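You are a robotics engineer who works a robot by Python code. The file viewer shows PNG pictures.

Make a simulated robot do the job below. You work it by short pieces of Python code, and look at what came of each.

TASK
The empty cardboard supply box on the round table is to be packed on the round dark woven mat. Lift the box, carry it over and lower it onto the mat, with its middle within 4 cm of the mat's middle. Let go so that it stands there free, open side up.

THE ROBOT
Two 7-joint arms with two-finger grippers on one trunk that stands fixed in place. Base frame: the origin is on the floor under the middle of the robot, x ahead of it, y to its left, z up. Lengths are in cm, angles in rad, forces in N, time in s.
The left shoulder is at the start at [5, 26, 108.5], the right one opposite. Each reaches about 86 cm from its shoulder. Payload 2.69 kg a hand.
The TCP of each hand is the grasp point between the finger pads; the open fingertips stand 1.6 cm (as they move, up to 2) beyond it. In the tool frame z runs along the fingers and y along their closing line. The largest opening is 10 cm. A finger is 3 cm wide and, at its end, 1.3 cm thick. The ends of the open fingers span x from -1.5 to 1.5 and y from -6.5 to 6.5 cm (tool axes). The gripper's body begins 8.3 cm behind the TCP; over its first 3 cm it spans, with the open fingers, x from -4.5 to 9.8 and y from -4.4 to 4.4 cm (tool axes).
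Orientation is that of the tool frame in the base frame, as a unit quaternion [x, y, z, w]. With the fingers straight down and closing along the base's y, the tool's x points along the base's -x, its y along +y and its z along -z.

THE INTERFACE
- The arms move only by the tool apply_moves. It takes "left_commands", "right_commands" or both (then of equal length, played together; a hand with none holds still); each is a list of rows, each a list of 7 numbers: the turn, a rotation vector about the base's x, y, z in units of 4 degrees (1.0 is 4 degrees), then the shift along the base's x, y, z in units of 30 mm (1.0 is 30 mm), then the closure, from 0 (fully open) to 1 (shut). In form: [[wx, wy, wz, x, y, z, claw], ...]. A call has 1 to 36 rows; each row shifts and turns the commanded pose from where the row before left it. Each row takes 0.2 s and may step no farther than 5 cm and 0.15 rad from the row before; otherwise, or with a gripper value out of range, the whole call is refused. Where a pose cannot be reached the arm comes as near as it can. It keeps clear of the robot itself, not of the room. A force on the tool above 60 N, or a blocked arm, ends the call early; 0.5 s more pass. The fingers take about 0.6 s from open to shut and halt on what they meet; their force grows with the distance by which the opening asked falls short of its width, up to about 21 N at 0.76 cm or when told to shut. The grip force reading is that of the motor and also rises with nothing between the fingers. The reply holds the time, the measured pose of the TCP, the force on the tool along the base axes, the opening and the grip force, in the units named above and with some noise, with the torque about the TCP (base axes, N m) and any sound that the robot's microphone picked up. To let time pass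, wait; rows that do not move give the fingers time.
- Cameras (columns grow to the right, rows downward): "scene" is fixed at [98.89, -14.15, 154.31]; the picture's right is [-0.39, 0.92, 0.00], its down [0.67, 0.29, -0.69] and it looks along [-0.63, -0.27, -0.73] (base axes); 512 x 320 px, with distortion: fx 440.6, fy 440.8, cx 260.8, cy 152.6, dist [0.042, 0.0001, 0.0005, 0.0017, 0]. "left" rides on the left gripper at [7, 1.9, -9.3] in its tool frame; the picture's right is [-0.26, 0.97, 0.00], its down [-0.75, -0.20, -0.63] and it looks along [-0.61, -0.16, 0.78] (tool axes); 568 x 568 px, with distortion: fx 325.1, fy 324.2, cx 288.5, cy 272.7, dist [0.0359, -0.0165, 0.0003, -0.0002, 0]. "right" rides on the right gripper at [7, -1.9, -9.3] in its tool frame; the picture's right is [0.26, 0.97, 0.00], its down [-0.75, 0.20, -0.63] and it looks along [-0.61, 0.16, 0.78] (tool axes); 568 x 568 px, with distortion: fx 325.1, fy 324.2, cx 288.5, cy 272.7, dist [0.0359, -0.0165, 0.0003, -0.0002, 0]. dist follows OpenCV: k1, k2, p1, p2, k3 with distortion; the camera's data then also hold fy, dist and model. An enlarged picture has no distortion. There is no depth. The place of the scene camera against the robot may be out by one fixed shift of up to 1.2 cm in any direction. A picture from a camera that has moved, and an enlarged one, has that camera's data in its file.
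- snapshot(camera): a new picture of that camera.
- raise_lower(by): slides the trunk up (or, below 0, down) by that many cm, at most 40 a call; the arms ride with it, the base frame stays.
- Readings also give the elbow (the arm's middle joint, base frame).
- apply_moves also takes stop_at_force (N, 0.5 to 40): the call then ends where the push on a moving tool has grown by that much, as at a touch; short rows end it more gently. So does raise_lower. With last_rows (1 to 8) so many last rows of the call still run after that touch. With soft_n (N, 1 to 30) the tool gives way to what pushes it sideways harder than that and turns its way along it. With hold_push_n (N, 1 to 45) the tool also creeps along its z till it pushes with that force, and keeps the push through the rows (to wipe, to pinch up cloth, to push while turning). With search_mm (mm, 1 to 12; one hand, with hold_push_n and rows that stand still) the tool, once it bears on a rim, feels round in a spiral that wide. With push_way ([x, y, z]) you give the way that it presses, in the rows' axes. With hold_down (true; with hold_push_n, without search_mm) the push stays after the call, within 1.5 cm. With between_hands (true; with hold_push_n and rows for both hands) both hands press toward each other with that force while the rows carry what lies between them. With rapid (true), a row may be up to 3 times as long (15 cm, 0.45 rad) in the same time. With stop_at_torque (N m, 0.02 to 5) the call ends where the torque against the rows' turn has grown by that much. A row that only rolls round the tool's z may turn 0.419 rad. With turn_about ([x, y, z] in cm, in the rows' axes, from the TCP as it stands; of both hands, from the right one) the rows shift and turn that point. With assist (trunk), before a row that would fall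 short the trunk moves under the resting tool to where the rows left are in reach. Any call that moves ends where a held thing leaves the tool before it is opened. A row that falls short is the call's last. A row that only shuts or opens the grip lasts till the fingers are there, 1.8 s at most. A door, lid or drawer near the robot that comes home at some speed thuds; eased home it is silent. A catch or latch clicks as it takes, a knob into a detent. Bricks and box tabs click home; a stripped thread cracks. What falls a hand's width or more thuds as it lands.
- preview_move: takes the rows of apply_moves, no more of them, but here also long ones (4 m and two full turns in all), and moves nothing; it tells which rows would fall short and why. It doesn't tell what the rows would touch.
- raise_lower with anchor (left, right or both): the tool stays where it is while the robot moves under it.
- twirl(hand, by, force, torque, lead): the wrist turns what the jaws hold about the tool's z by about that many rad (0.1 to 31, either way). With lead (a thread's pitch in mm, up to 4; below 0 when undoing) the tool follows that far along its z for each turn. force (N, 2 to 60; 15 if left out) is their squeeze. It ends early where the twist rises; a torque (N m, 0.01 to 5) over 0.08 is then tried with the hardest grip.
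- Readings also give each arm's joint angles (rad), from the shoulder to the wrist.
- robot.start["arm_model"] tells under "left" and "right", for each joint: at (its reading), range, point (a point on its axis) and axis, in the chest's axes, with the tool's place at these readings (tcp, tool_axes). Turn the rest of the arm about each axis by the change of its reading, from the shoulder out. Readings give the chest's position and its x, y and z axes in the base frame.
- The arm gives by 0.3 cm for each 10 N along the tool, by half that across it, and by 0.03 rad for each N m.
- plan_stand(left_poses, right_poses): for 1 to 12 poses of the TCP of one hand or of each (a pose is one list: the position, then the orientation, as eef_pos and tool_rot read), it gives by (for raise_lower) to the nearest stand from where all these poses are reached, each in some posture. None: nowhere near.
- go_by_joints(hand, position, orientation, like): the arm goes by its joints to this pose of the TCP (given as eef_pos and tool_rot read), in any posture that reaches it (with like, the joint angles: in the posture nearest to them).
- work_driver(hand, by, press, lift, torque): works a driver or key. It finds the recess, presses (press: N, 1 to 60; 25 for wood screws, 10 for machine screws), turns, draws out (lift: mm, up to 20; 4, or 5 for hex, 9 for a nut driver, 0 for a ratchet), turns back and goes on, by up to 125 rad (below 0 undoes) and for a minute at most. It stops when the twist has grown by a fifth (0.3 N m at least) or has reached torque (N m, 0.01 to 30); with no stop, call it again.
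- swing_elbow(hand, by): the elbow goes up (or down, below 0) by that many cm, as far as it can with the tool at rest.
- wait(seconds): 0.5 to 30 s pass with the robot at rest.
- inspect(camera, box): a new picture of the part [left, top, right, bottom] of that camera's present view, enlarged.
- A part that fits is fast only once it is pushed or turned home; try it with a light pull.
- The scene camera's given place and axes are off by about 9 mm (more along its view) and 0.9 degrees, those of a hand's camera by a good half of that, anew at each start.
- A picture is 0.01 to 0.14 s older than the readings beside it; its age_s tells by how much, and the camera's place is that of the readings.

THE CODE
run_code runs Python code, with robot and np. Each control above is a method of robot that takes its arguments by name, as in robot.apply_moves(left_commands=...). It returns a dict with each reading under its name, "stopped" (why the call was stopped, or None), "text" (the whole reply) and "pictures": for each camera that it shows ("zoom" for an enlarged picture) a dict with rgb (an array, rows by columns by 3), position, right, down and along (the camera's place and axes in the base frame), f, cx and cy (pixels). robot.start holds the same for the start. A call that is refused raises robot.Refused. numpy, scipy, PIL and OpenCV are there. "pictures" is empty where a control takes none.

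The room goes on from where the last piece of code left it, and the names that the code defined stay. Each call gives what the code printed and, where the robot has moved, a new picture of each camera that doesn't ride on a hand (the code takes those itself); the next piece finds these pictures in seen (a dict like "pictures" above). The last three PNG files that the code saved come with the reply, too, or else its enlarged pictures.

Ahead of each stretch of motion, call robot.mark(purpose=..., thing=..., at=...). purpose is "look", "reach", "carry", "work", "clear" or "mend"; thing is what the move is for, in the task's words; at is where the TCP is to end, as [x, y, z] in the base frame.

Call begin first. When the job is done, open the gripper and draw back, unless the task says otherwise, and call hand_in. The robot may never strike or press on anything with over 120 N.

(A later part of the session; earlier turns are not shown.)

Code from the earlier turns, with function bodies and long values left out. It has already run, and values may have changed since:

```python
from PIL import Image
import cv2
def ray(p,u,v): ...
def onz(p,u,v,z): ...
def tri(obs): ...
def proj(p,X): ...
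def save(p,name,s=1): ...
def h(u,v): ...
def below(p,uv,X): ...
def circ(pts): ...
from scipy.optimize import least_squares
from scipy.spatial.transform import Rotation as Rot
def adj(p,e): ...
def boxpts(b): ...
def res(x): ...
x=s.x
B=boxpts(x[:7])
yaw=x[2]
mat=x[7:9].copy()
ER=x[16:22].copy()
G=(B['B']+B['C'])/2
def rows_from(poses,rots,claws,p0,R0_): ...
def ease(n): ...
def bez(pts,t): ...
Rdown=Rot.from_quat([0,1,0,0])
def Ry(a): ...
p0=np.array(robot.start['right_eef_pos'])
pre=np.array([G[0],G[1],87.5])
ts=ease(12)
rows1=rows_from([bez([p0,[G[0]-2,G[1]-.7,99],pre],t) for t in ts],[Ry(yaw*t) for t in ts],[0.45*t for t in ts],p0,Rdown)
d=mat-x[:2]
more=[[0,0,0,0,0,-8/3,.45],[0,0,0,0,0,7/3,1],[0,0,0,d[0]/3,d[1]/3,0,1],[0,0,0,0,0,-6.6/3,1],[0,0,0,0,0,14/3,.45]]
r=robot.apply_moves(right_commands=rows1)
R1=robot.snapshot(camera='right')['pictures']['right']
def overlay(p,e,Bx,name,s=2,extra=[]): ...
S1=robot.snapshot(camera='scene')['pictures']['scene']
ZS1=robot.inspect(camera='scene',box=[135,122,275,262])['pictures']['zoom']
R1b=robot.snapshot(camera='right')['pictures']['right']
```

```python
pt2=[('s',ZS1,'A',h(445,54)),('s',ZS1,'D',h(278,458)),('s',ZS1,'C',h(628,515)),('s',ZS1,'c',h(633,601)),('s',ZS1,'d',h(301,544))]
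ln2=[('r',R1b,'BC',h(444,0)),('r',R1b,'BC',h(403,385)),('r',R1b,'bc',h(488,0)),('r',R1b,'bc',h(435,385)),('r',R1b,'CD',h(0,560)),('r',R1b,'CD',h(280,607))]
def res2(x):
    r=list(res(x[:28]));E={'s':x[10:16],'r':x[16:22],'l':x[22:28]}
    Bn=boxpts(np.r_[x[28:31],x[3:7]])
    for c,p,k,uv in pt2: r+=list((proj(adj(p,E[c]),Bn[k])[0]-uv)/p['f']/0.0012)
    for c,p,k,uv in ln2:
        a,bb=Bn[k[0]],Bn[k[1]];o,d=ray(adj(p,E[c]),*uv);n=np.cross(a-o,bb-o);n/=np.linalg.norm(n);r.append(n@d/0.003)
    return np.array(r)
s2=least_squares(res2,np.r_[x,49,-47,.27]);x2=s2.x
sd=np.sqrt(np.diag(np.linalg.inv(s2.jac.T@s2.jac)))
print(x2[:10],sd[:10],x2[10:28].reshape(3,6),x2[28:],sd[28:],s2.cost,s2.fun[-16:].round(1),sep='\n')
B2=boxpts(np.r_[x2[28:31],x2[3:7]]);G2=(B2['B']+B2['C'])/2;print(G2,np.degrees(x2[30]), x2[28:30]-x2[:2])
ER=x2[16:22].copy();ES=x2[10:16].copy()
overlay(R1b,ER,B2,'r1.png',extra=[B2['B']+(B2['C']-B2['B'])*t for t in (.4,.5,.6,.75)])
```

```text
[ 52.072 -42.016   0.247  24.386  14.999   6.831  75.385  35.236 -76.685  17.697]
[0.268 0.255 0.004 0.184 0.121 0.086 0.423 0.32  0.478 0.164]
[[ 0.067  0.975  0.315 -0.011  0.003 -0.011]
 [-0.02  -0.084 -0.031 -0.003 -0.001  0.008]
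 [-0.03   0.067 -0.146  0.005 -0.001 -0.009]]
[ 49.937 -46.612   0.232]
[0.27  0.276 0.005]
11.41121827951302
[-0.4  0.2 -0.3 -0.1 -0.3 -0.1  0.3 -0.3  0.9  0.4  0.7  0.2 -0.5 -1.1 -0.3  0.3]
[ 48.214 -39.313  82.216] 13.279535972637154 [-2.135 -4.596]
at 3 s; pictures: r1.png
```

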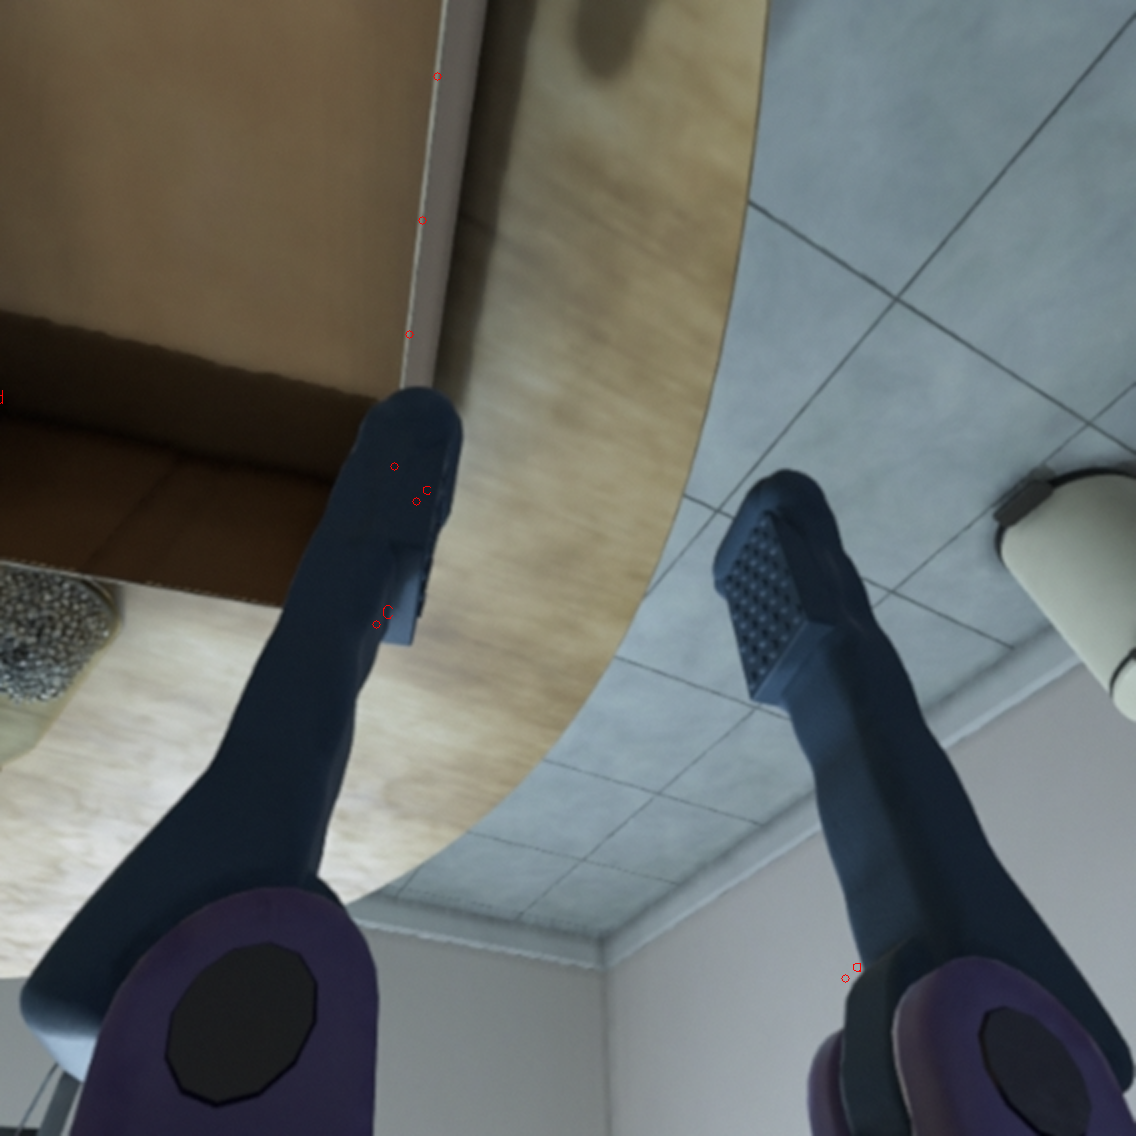

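```python
yaw2=x2[30];gp=np.array([G2[0],G2[1],79.3])
ts=ease(9)
ps=[bez([pre,[G2[0],G2[1],87.3],[G2[0],G2[1],86.5],gp],t) for t in ts]
print(np.array(ps))
rows2=rows_from(ps,[Ry(yaw+(yaw2-yaw)*t) for t in ts],[0.45]*9,pre,Ry(yaw))
robot.mark(purpose='reach',thing='cardboard supply box',at=[float(v) for v in gp])
r=robot.apply_moves(right_commands=rows2);print(r['stopped'],{k:v for k,v in r.items() if k.startswith('right')})
R2=robot.snapshot(camera='right')['pictures']['right']
overlay(R2,ER,B2,'r2.png',extra=[B2['B']+(B2['C']-B2['B'])*t for t in (.3,.4,.5,.6,.75)])
```

```text
[[ 50.063 -35.168  87.477]
 [ 49.584 -36.242  87.384]
 [ 49.048 -37.442  87.122]
 [ 48.621 -38.401  86.516]
 [ 48.363 -38.979  85.389]
 [ 48.25  -39.232  83.711]
 [ 48.218 -39.303  81.732]
 [ 48.214 -39.312  80.018]
 [ 48.214 -39.313  79.3  ]]
None {'right_eef_pos': [48.03, -39.38, 79.31], 'right_tool_rot': [-0.118, 0.993, 0.002, -0.001], 'right_ft_force': [0.3, -0.3, -1.0], 'right_ft_torque': [-0.01, 0.0, -0.01], 'right_width': 5.5, 'right_grasp_force': 0.0, 'right_joint angles': [-0.991, 2.314, 0.424, 1.695, 1.967, -0.881, 0.257], 'right_elbow': [25.25, -49.75, 119.7], "right joints allow a turn about the tool's z of": [2.967, -3.316]}
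at 5 s; pictures: scene, r2.png
```

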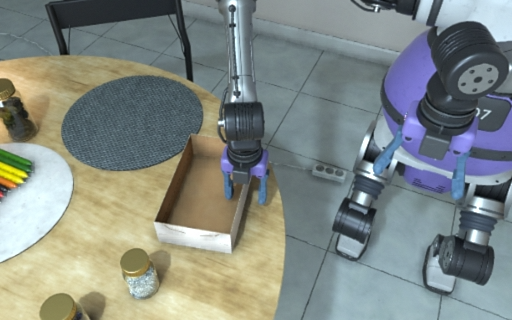

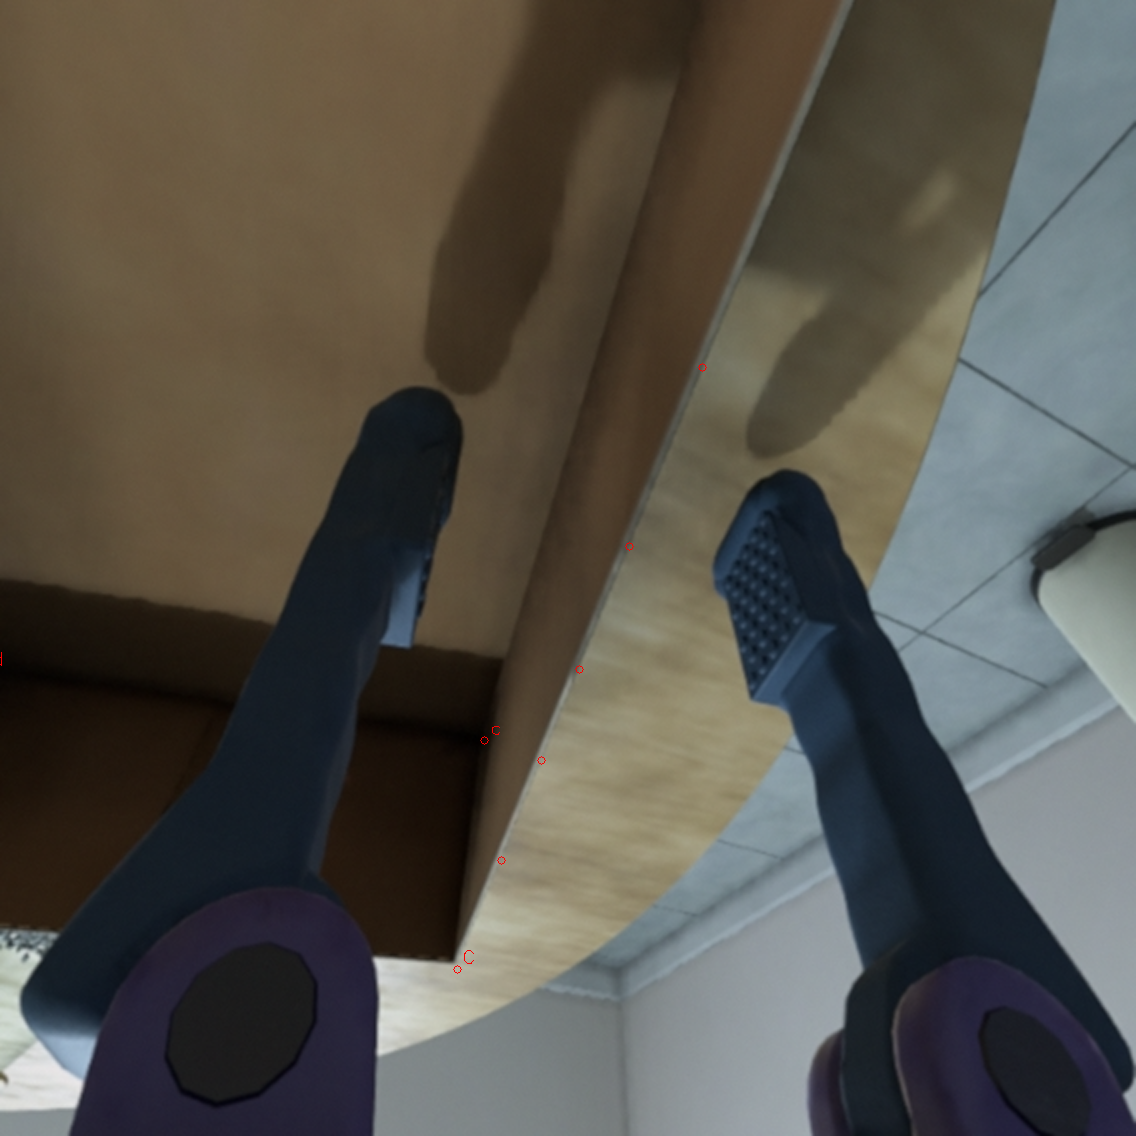

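```python
def show(r): print(r['stopped'],r['time_s'],{k[6:]:v for k,v in r.items() if k.startswith('right_')},[l for l in r['text'].splitlines() if 'sound' in l.lower() or 'heard' in l.lower()])
r=robot.apply_moves(right_commands=[[0,0,0,0,0,0,1.0]]);show(r)
if r['right_grasp_force']>10:
    up=gp+[0,0,7]
    robot.mark(purpose='carry',thing='cardboard supply box',at=[float(v) for v in up])
    ts=ease(6)
    r=robot.apply_moves(right_commands=rows_from([gp+(up-gp)*t for t in ts],[Ry(yaw2)]*6,[1]*6,gp,Ry(yaw2)));show(r)
    R3=robot.snapshot(camera='right')['pictures']['right']
    B3={k:v+[0,0,7] for k,v in B2.items()}
    overlay(R3,ER,B3,'r3.png')
    ZS3=robot.inspect(camera='scene',box=[125,110,285,270])['pictures']['zoom'];overlay(ZS3,ES,B3,'zs3.png')
```

```text
None 5.9 {'eef_pos': [48.05, -39.38, 79.32], 'tool_rot': [-0.114, 0.993, 0.003, -0.001], 'ft_force': [0.1, -0.8, -0.1], 'mean force': [0.1, -0.03, 0.17], 'ft_torque': [0.01, -0.01, -0.03], 'width': 0.2, 'grasp_force': 17.3, 'joint angles': [-0.991, 2.314, 0.424, 1.695, 1.969, -0.88, 0.264], 'elbow': [25.25, -49.75, 119.7]} []
None 7.5 {'eef_pos': [48.13, -39.31, 86.37], 'tool_rot': [-0.114, 0.993, 0.003, -0.001], 'ft_force': [-0.1, 1.2, -0.2], 'ft_torque': [0.02, -0.02, 0.0], 'width': 0.2, 'grasp_force': 16.8, 'joint angles': [-0.819, 2.281, 0.438, 1.728, 2.019, -1.04, 0.239], 'elbow': [22.5, -50.72, 122.57]} []
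at 8 s; pictures: scene, r3.png, zs3.png
```

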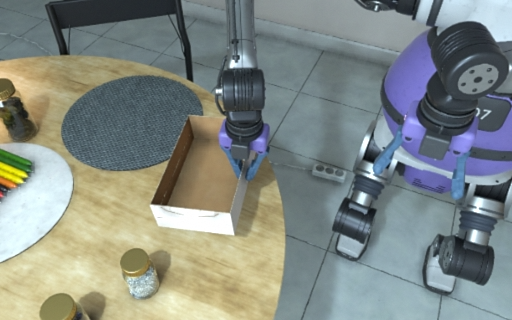

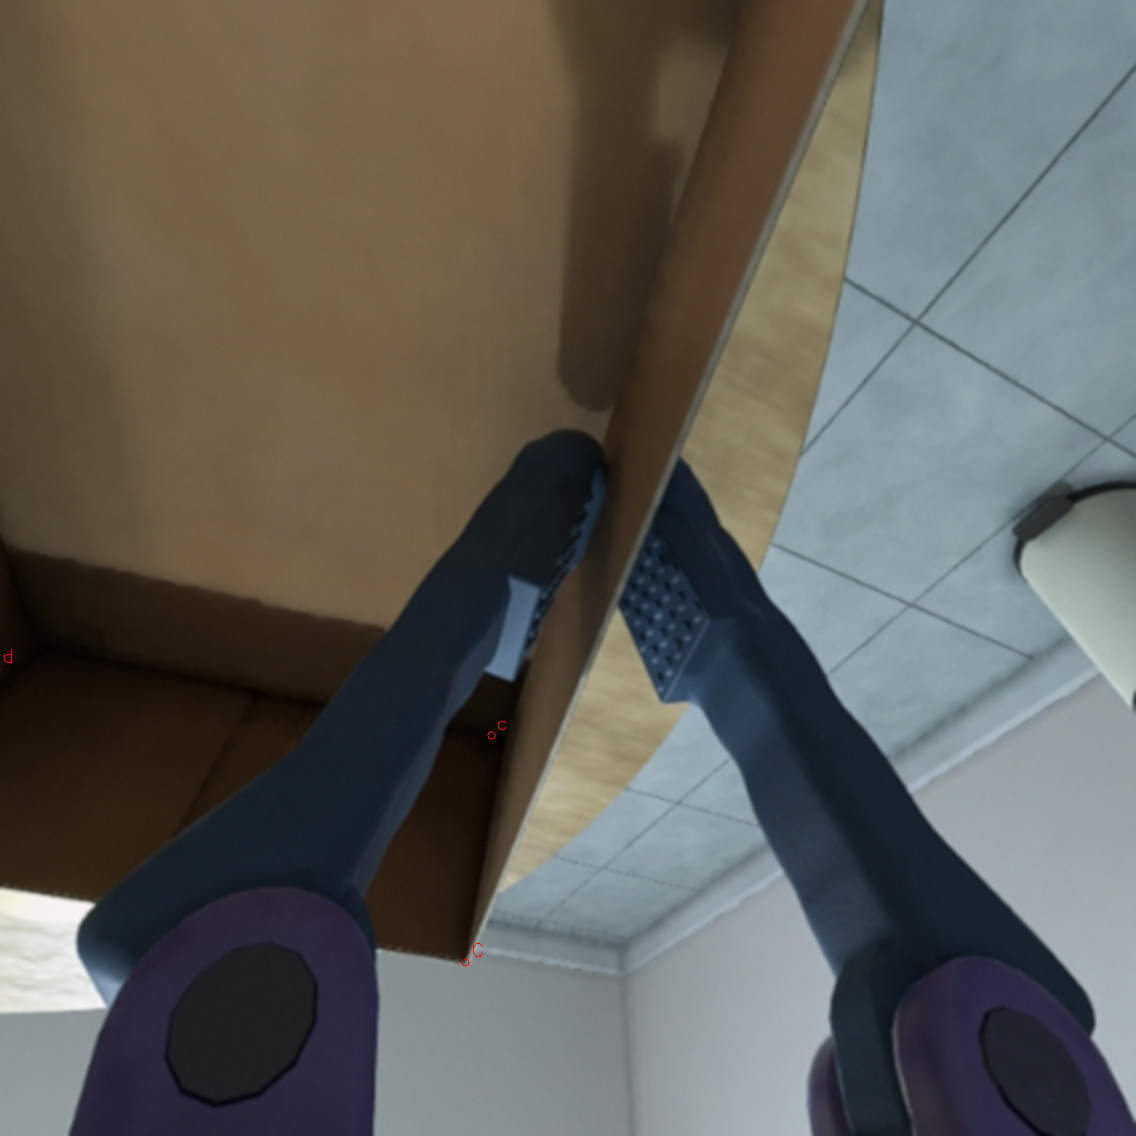

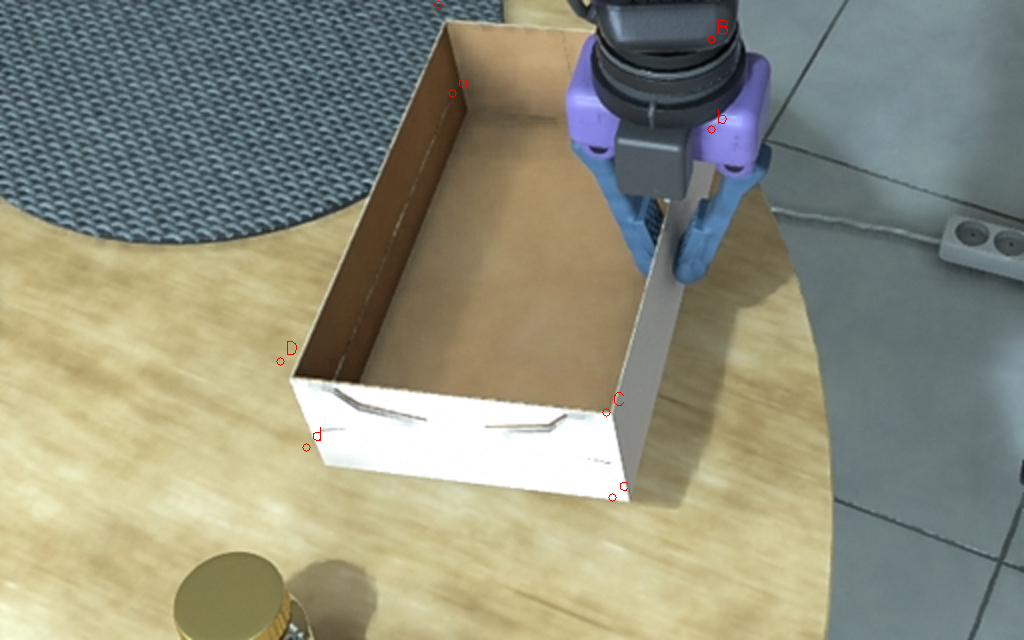

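```python
dims=x2[3:6]
def box6(q):
    Bx=boxpts(np.r_[0,0,0,dims,0]);Rm=Rot.from_euler('ZYX',q[3:6])
    return {k:Rm.apply(v)+q[:3] for k,v in Bx.items()}
def fit6(obs,q0):
    def f(q):
        Bx=box6(q);return np.concatenate([(proj(adj(p,e),Bx[k])[0]-uv)/p['f']/w for p,e,k,uv,w in obs])
    s=least_squares(f,q0);return s.x,s.cost
q,c=fit6([(ZS3,ES,k,h(*uv),.0012) for k,uv in {'A':(445,21),'D':(291,378),'C':(611,413),'c':(630,501),'d':(325,465)}.items()]+[(R3,ER,'C',h(469,964),.005)],np.r_[x2[28:30],82,yaw2,0,0])
print(q[:3],np.degrees(q[3:]),c,{k:v[2].round(1) for k,v in box6(q).items()})
mat=x2[7:9].copy();d=mat-x2[28:30]
place=gp+[d[0],d[1],0.4];above=place+[0,0,5.0];print(place)
ts=ease(16)
ps=[bez([up,up+[d[0]*.25,d[1]*.25,2],above+[-d[0]*.08,-d[1]*.08,4],above],t) for t in ts]
rows3=rows_from(ps,[Ry(yaw2)]*16,[1]*16,up,Ry(yaw2))
print(np.linalg.norm(np.array(rows3)[:,3:6],axis=1)*3)
pv=robot.preview_move(right_commands=rows3)['text'];print(pv)
if abs(np.degrees(q[5]))<12 and 'every row' in pv:
    robot.mark(purpose='carry',thing='cardboard supply box',at=[float(v) for v in place])
    r=robot.apply_moves(right_commands=rows3);show(r)
    R4=robot.snapshot(camera='right')['pictures']['right']
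    B4={k:v+(above-up) for k,v in box6(q).items()}
    ring=[np.r_[mat+x2[9]*np.array([np.cos(a),np.sin(a)]),x2[6]+.4] for a in np.linspace(0,2*np.pi,24,endpoint=False)]
    overlay(R4,ER,B4,'r4.png',extra=ring)
    ZS4=robot.inspect(camera='scene',box=[40,45,230,180])['pictures']['zoom'];overlay(ZS4,ES,B4,'zs4.png',extra=ring)
```

```text
[ 49.795 -45.816  81.805] [13.245  0.028  4.813] 1.4843289604644645 {'a': np.float64(81.2), 'A': np.float64(88.0), 'b': np.float64(82.4), 'B': np.float64(89.2), 'c': np.float64(82.4), 'C': np.float64(89.2), 'd': np.float64(81.2), 'D': np.float64(88.0)}
[ 33.514 -69.386  79.7  ]
[0.295 0.886 1.518 2.194 2.861 3.433 3.821 3.957 3.812 3.407 2.811 2.127 1.467 0.919 0.504 0.165]
every row is in reach
None 11.0 {'eef_pos': [33.53, -69.35, 84.75], 'tool_rot': [-0.116, 0.993, 0.0, -0.002], 'ft_force': [0.2, -0.3, -0.4], 'ft_torque': [-0.03, 0.02, 0.02], 'width': 0.2, 'grasp_force': 17.5, 'joint angles': [0.171, 1.824, -0.597, 1.417, 1.901, -1.213, -0.543], 'elbow': [5.4, -57.88, 115.83]} []
at 11 s; pictures: scene, r4.png, zs4.png
```

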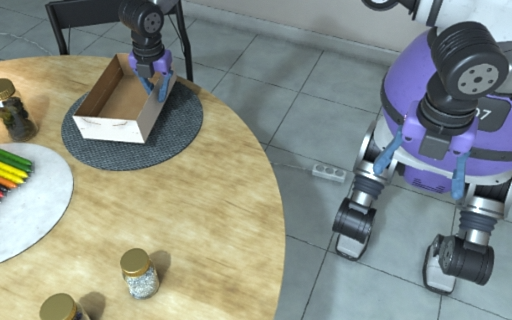

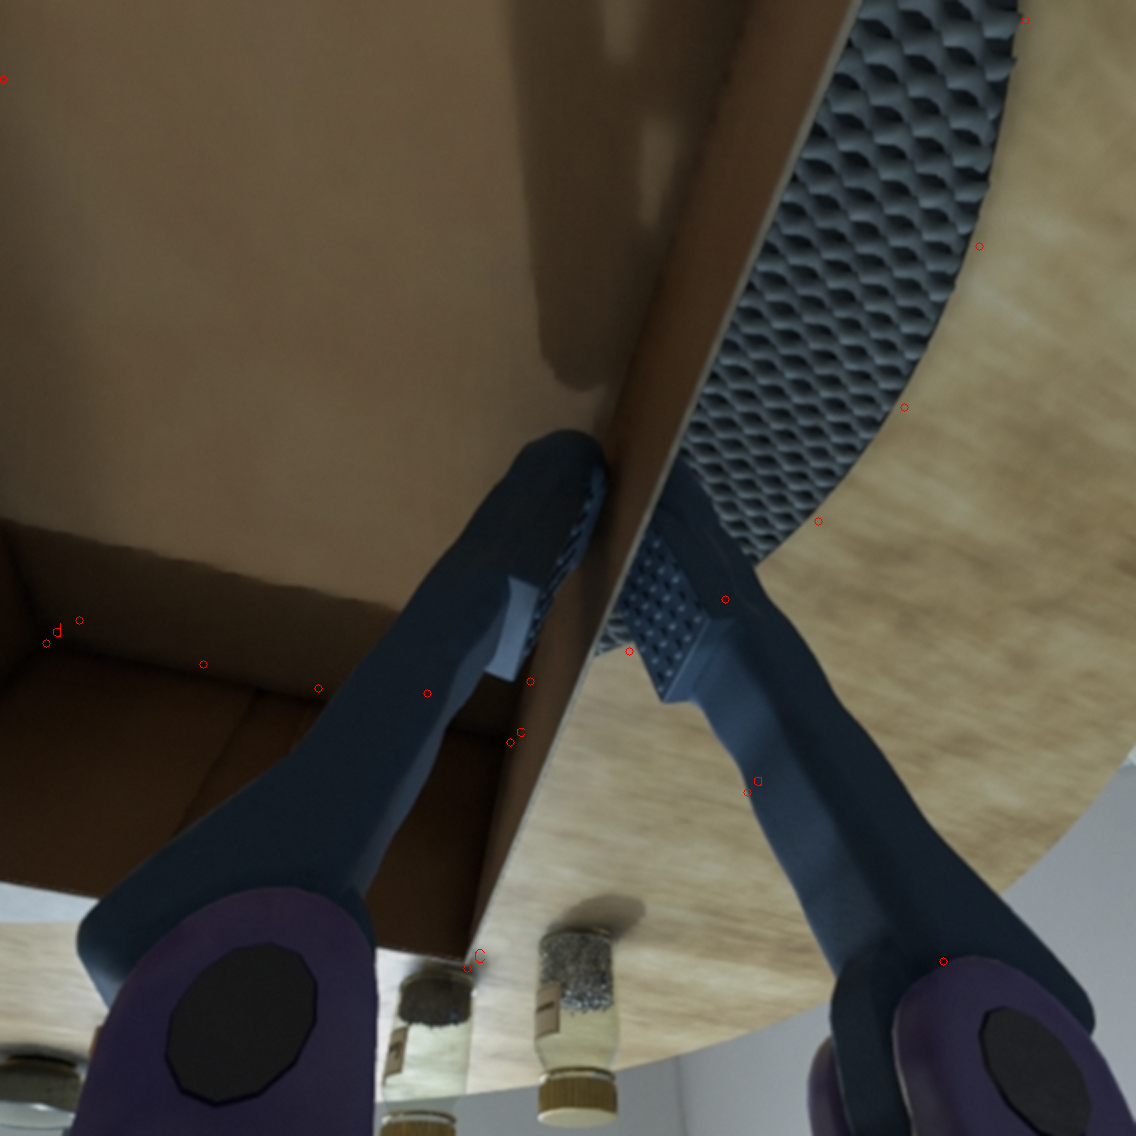

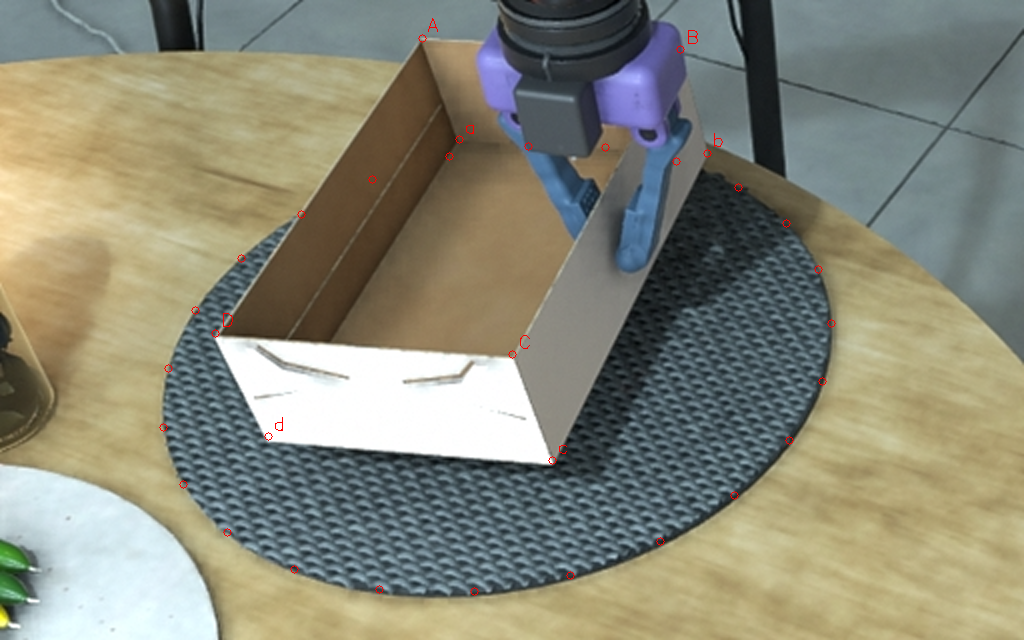

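```python
steps=[.5]*7+[.4,.3,.3,.25,.2,.2,.15]
print(sum(steps))
robot.mark(purpose='carry',thing='cardboard supply box',at=[float(v) for v in place])
r=robot.apply_moves(right_commands=[[0,0,0,0,0,-s_/3,1] for s_ in steps],stop_at_force=4);show(r)
B5={k:v+[d[0],d[1],.4] for k,v in B2.items()}
R5=robot.snapshot(camera='right')['pictures']['right'];overlay(R5,ER,B5,'r5.png')
ZS5=robot.inspect(camera='scene',box=[40,45,230,180])['pictures']['zoom'];overlay(ZS5,ES,B5,'zs5.png',extra=ring)
```

```text
5.3
stopped in row 14 (right hand): the force on the tool changed by as much as was asked; the commanded pose now lies on the row's line, as far along as the tool got 14.3 {'eef_pos': [33.45, -69.09, 79.97], 'tool_rot': [-0.115, 0.993, -0.001, -0.001], 'ft_force': [-0.5, 0.8, 0.5], 'ft_torque': [-0.03, -0.05, 0.01], 'width': 0.2, 'grasp_force': 16.9, 'joint angles': [0.141, 1.737, -0.613, 1.393, 1.834, -1.148, -0.529], 'elbow': [5.92, -58.56, 113.11]} []
at 14 s; pictures: scene, r5.png, zs5.png
```

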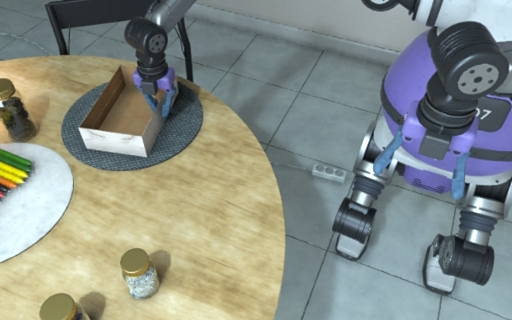

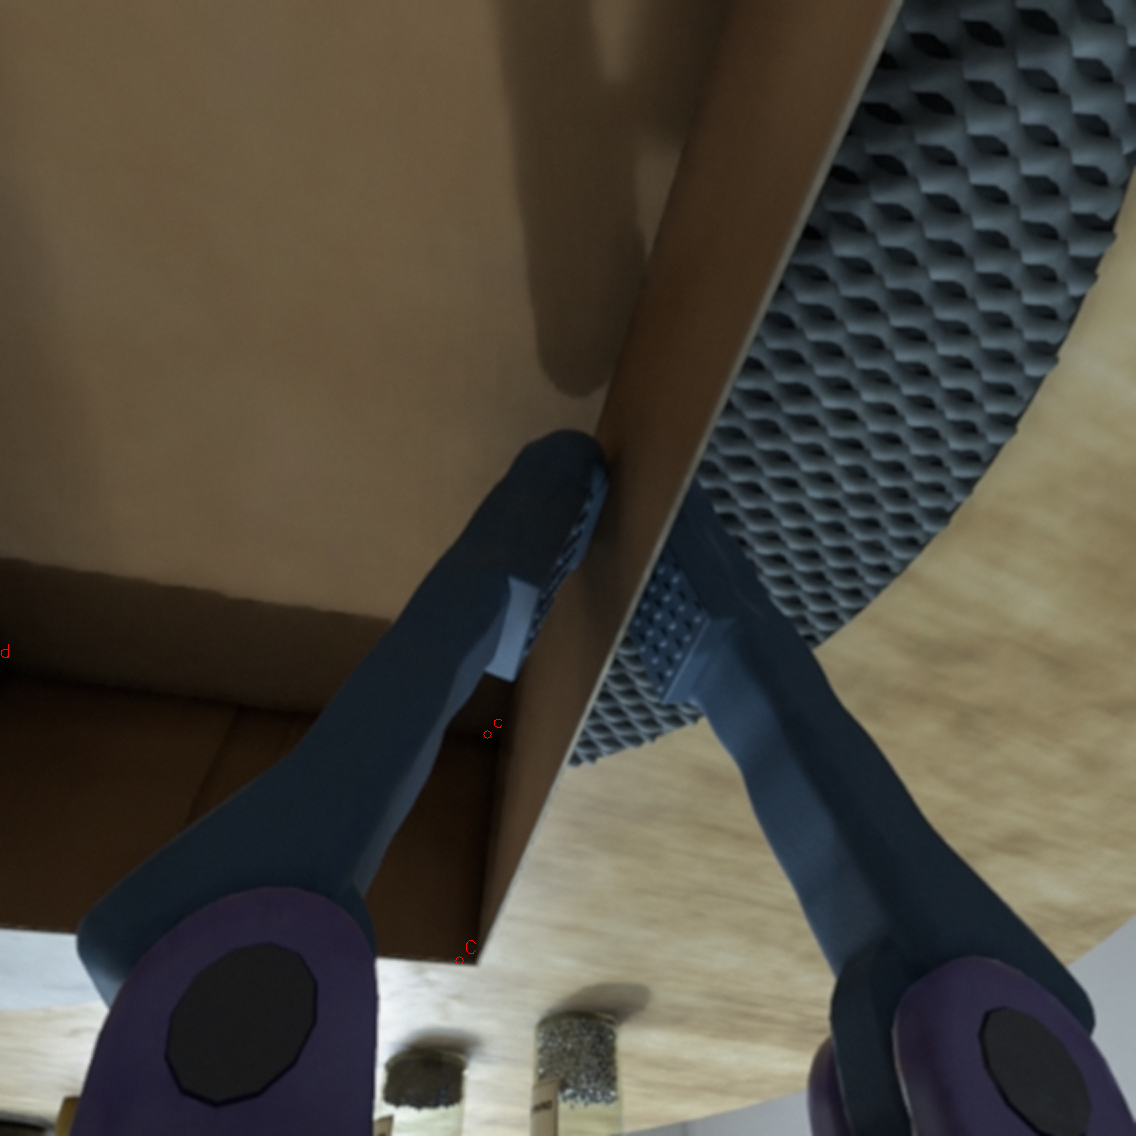

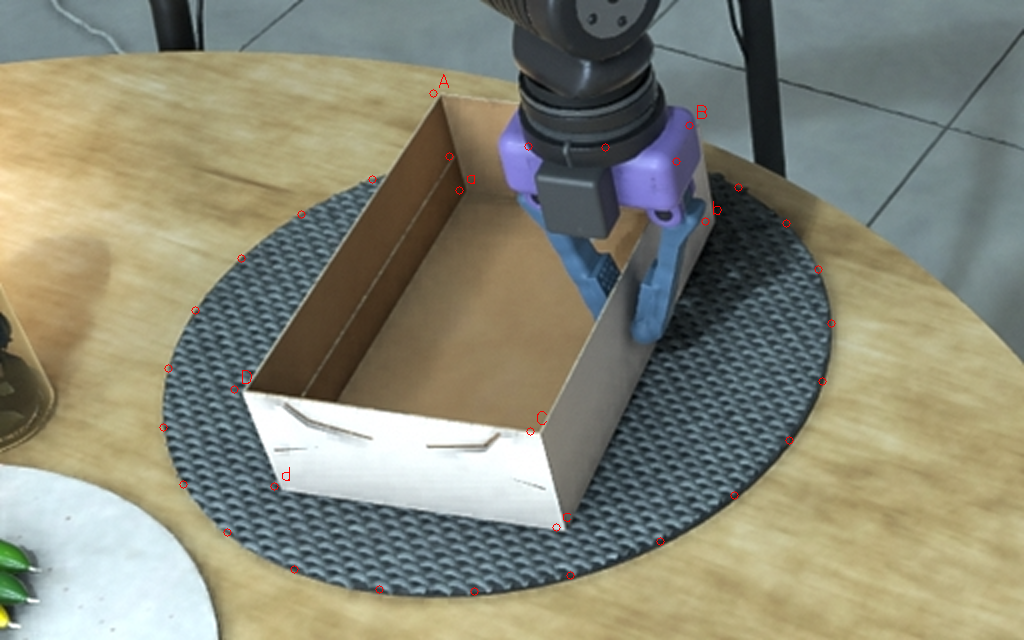

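```python
pc=np.array(r['right_eef_pos']);end=pc+[-2,9,19]
ts=ease(10)
ps=[bez([pc,pc+[0,0,9],pc+[0,0,16],end],t) for t in ts]
cl=[.3,.2,.1]+[0]*7
rows5=[[0,0,0,0,0,0,.4]]+rows_from(ps,[Ry(yaw2)]*10,cl,pc,Ry(yaw2))
print(np.array(ps)-pc)
robot.mark(purpose='clear',thing='cardboard supply box',at=[float(v) for v in end])
r=robot.apply_moves(right_commands=rows5);show(r)
ZS6=robot.inspect(camera='scene',box=[40,45,230,180])['pictures']['zoom'];overlay(ZS6,ES,{},'zs6.png',extra=ring)
S6=robot.snapshot(camera='scene')['pictures']['scene'];save(S6,'s6.png',2)
R6=robot.snapshot(camera='right')['pictures']['right'];overlay(R6,ER,B5,'r6.png',extra=ring)
```

```text
[[-0.     0.     0.751]
 [-0.002  0.01   2.741]
 [-0.02   0.091  5.532]
 [-0.087  0.393  8.673]
 [-0.25   1.125 11.75 ]
 [-0.544  2.449 14.432]
 [-0.964  4.337 16.516]
 [-1.439  6.474 17.936]
 [-1.837  8.265 18.739]
 [-2.     9.    19.   ]]
None 17.3 {'eef_pos': [31.39, -60.22, 98.91], 'tool_rot': [-0.115, 0.993, -0.003, -0.001], 'ft_force': [-0.5, 0.8, -0.2], 'ft_torque': [0.01, 0.0, 0.01], 'width': 9.94, 'grasp_force': 0.0, 'joint angles': [0.379, 2.138, -0.562, 1.759, 2.065, -1.374, -0.356], 'elbow': [0.24, -54.53, 124.63]} []
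at 17 s; pictures: scene, zs6.png, s6.png, r6.png
```

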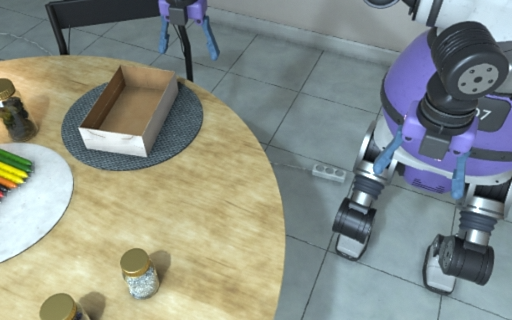

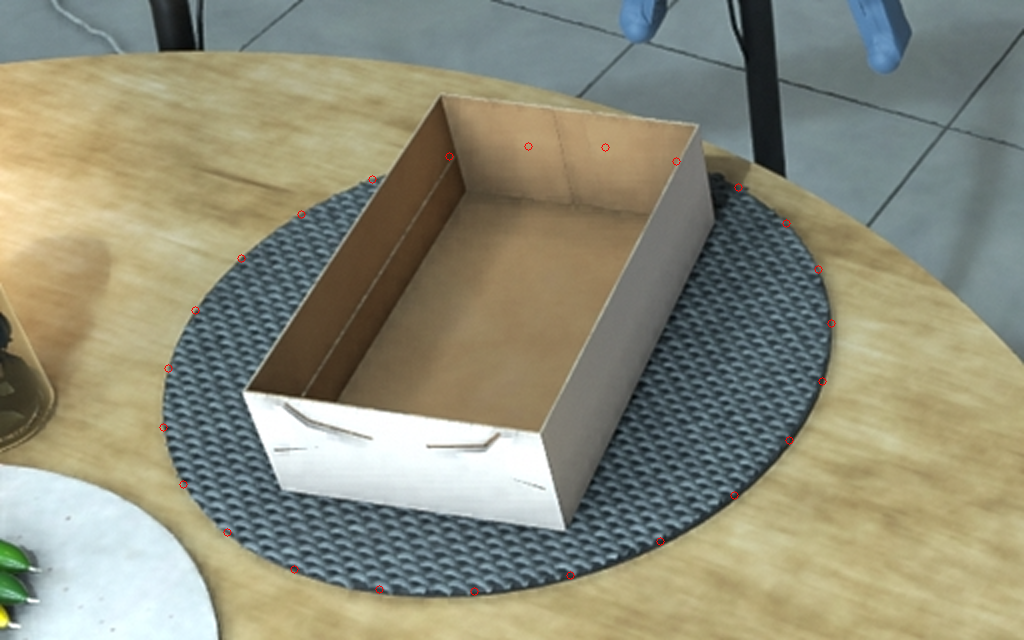

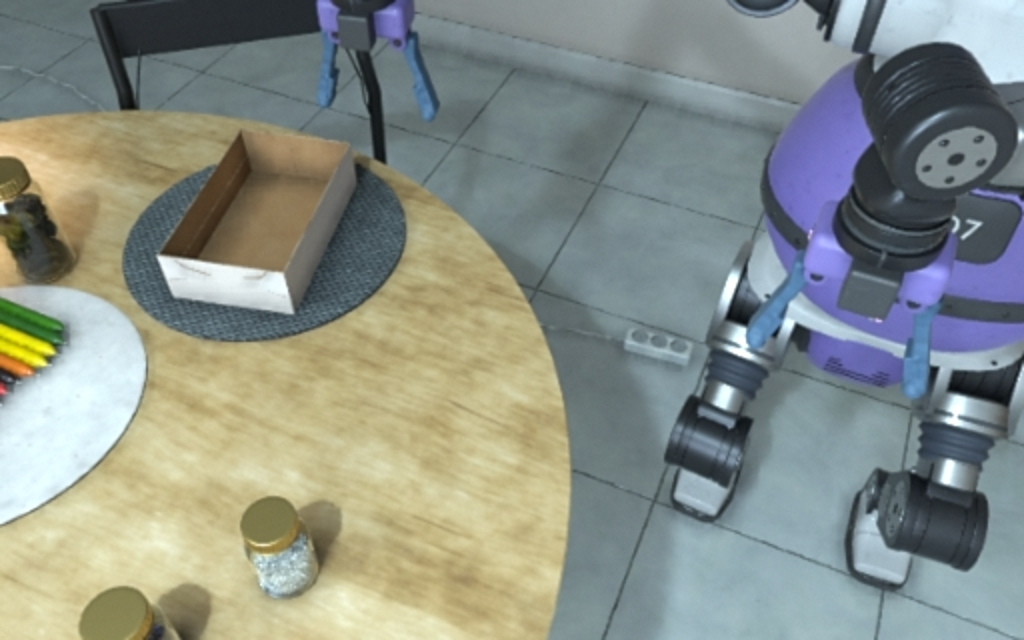

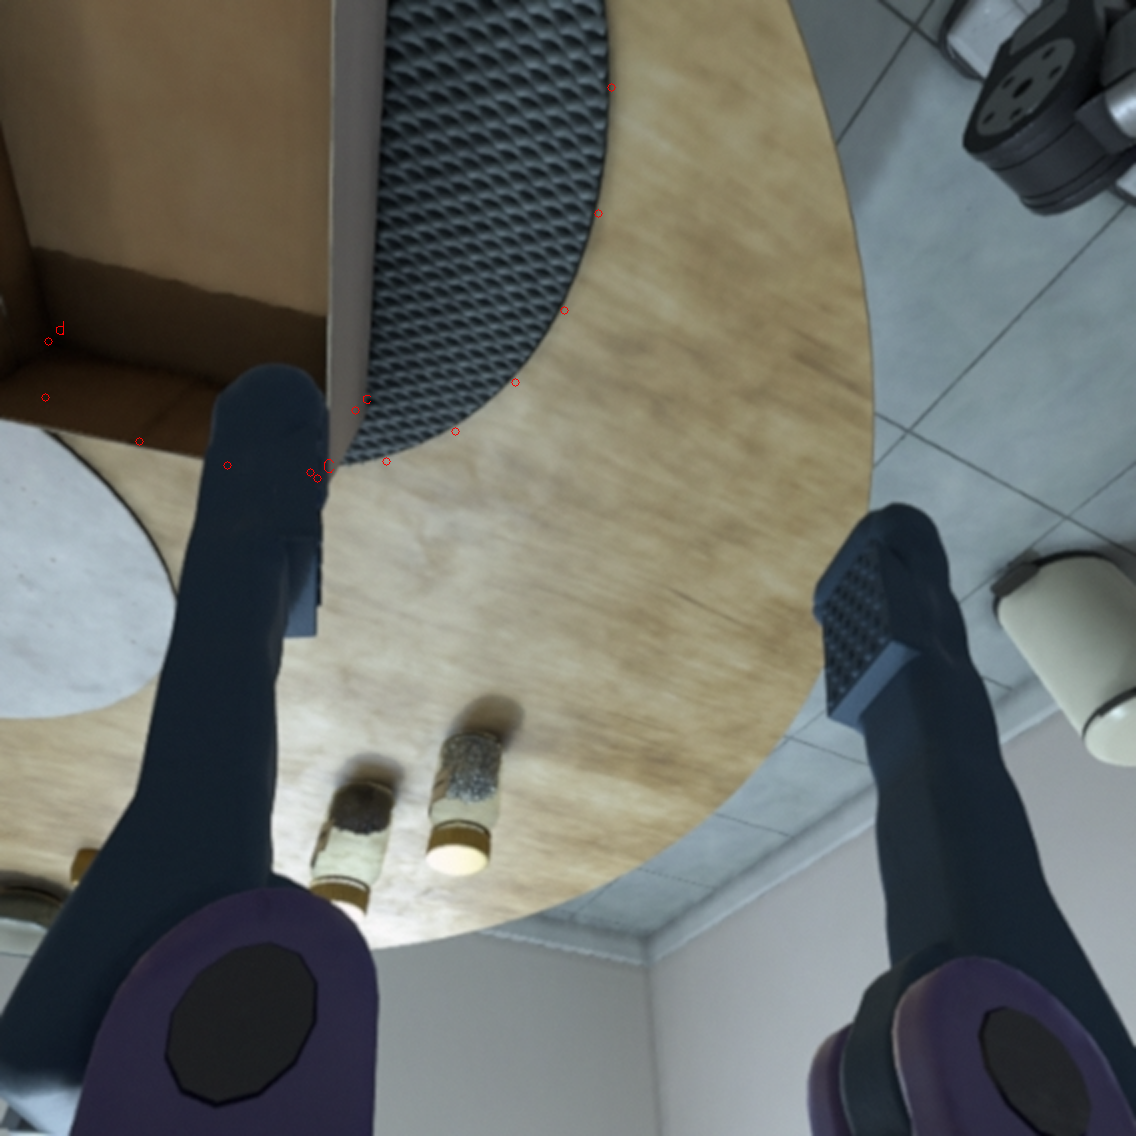

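```python
qf,c=fit6([(ZS6,ES,k,h(*uv),.0012) for k,uv in {'A':(442,96),'B':(698,125),'D':(244,391),'C':(541,433),'c':(566,530),'d':(282,489),'b':(714,222)}.items()],np.r_[mat,76,yaw2,0,0])
print(qf[:3],np.degrees(qf[3:]),c,'off',np.linalg.norm(qf[:2]-mat))
```

```text
[ 35.348 -75.987  75.991] [13.398 -0.117 -0.014] 0.4385543720528409 off 0.7070777132040963
at 17 s; pictures: none, as the robot has not moved
```

Request:
hand_in()

```text
Handed in.
```

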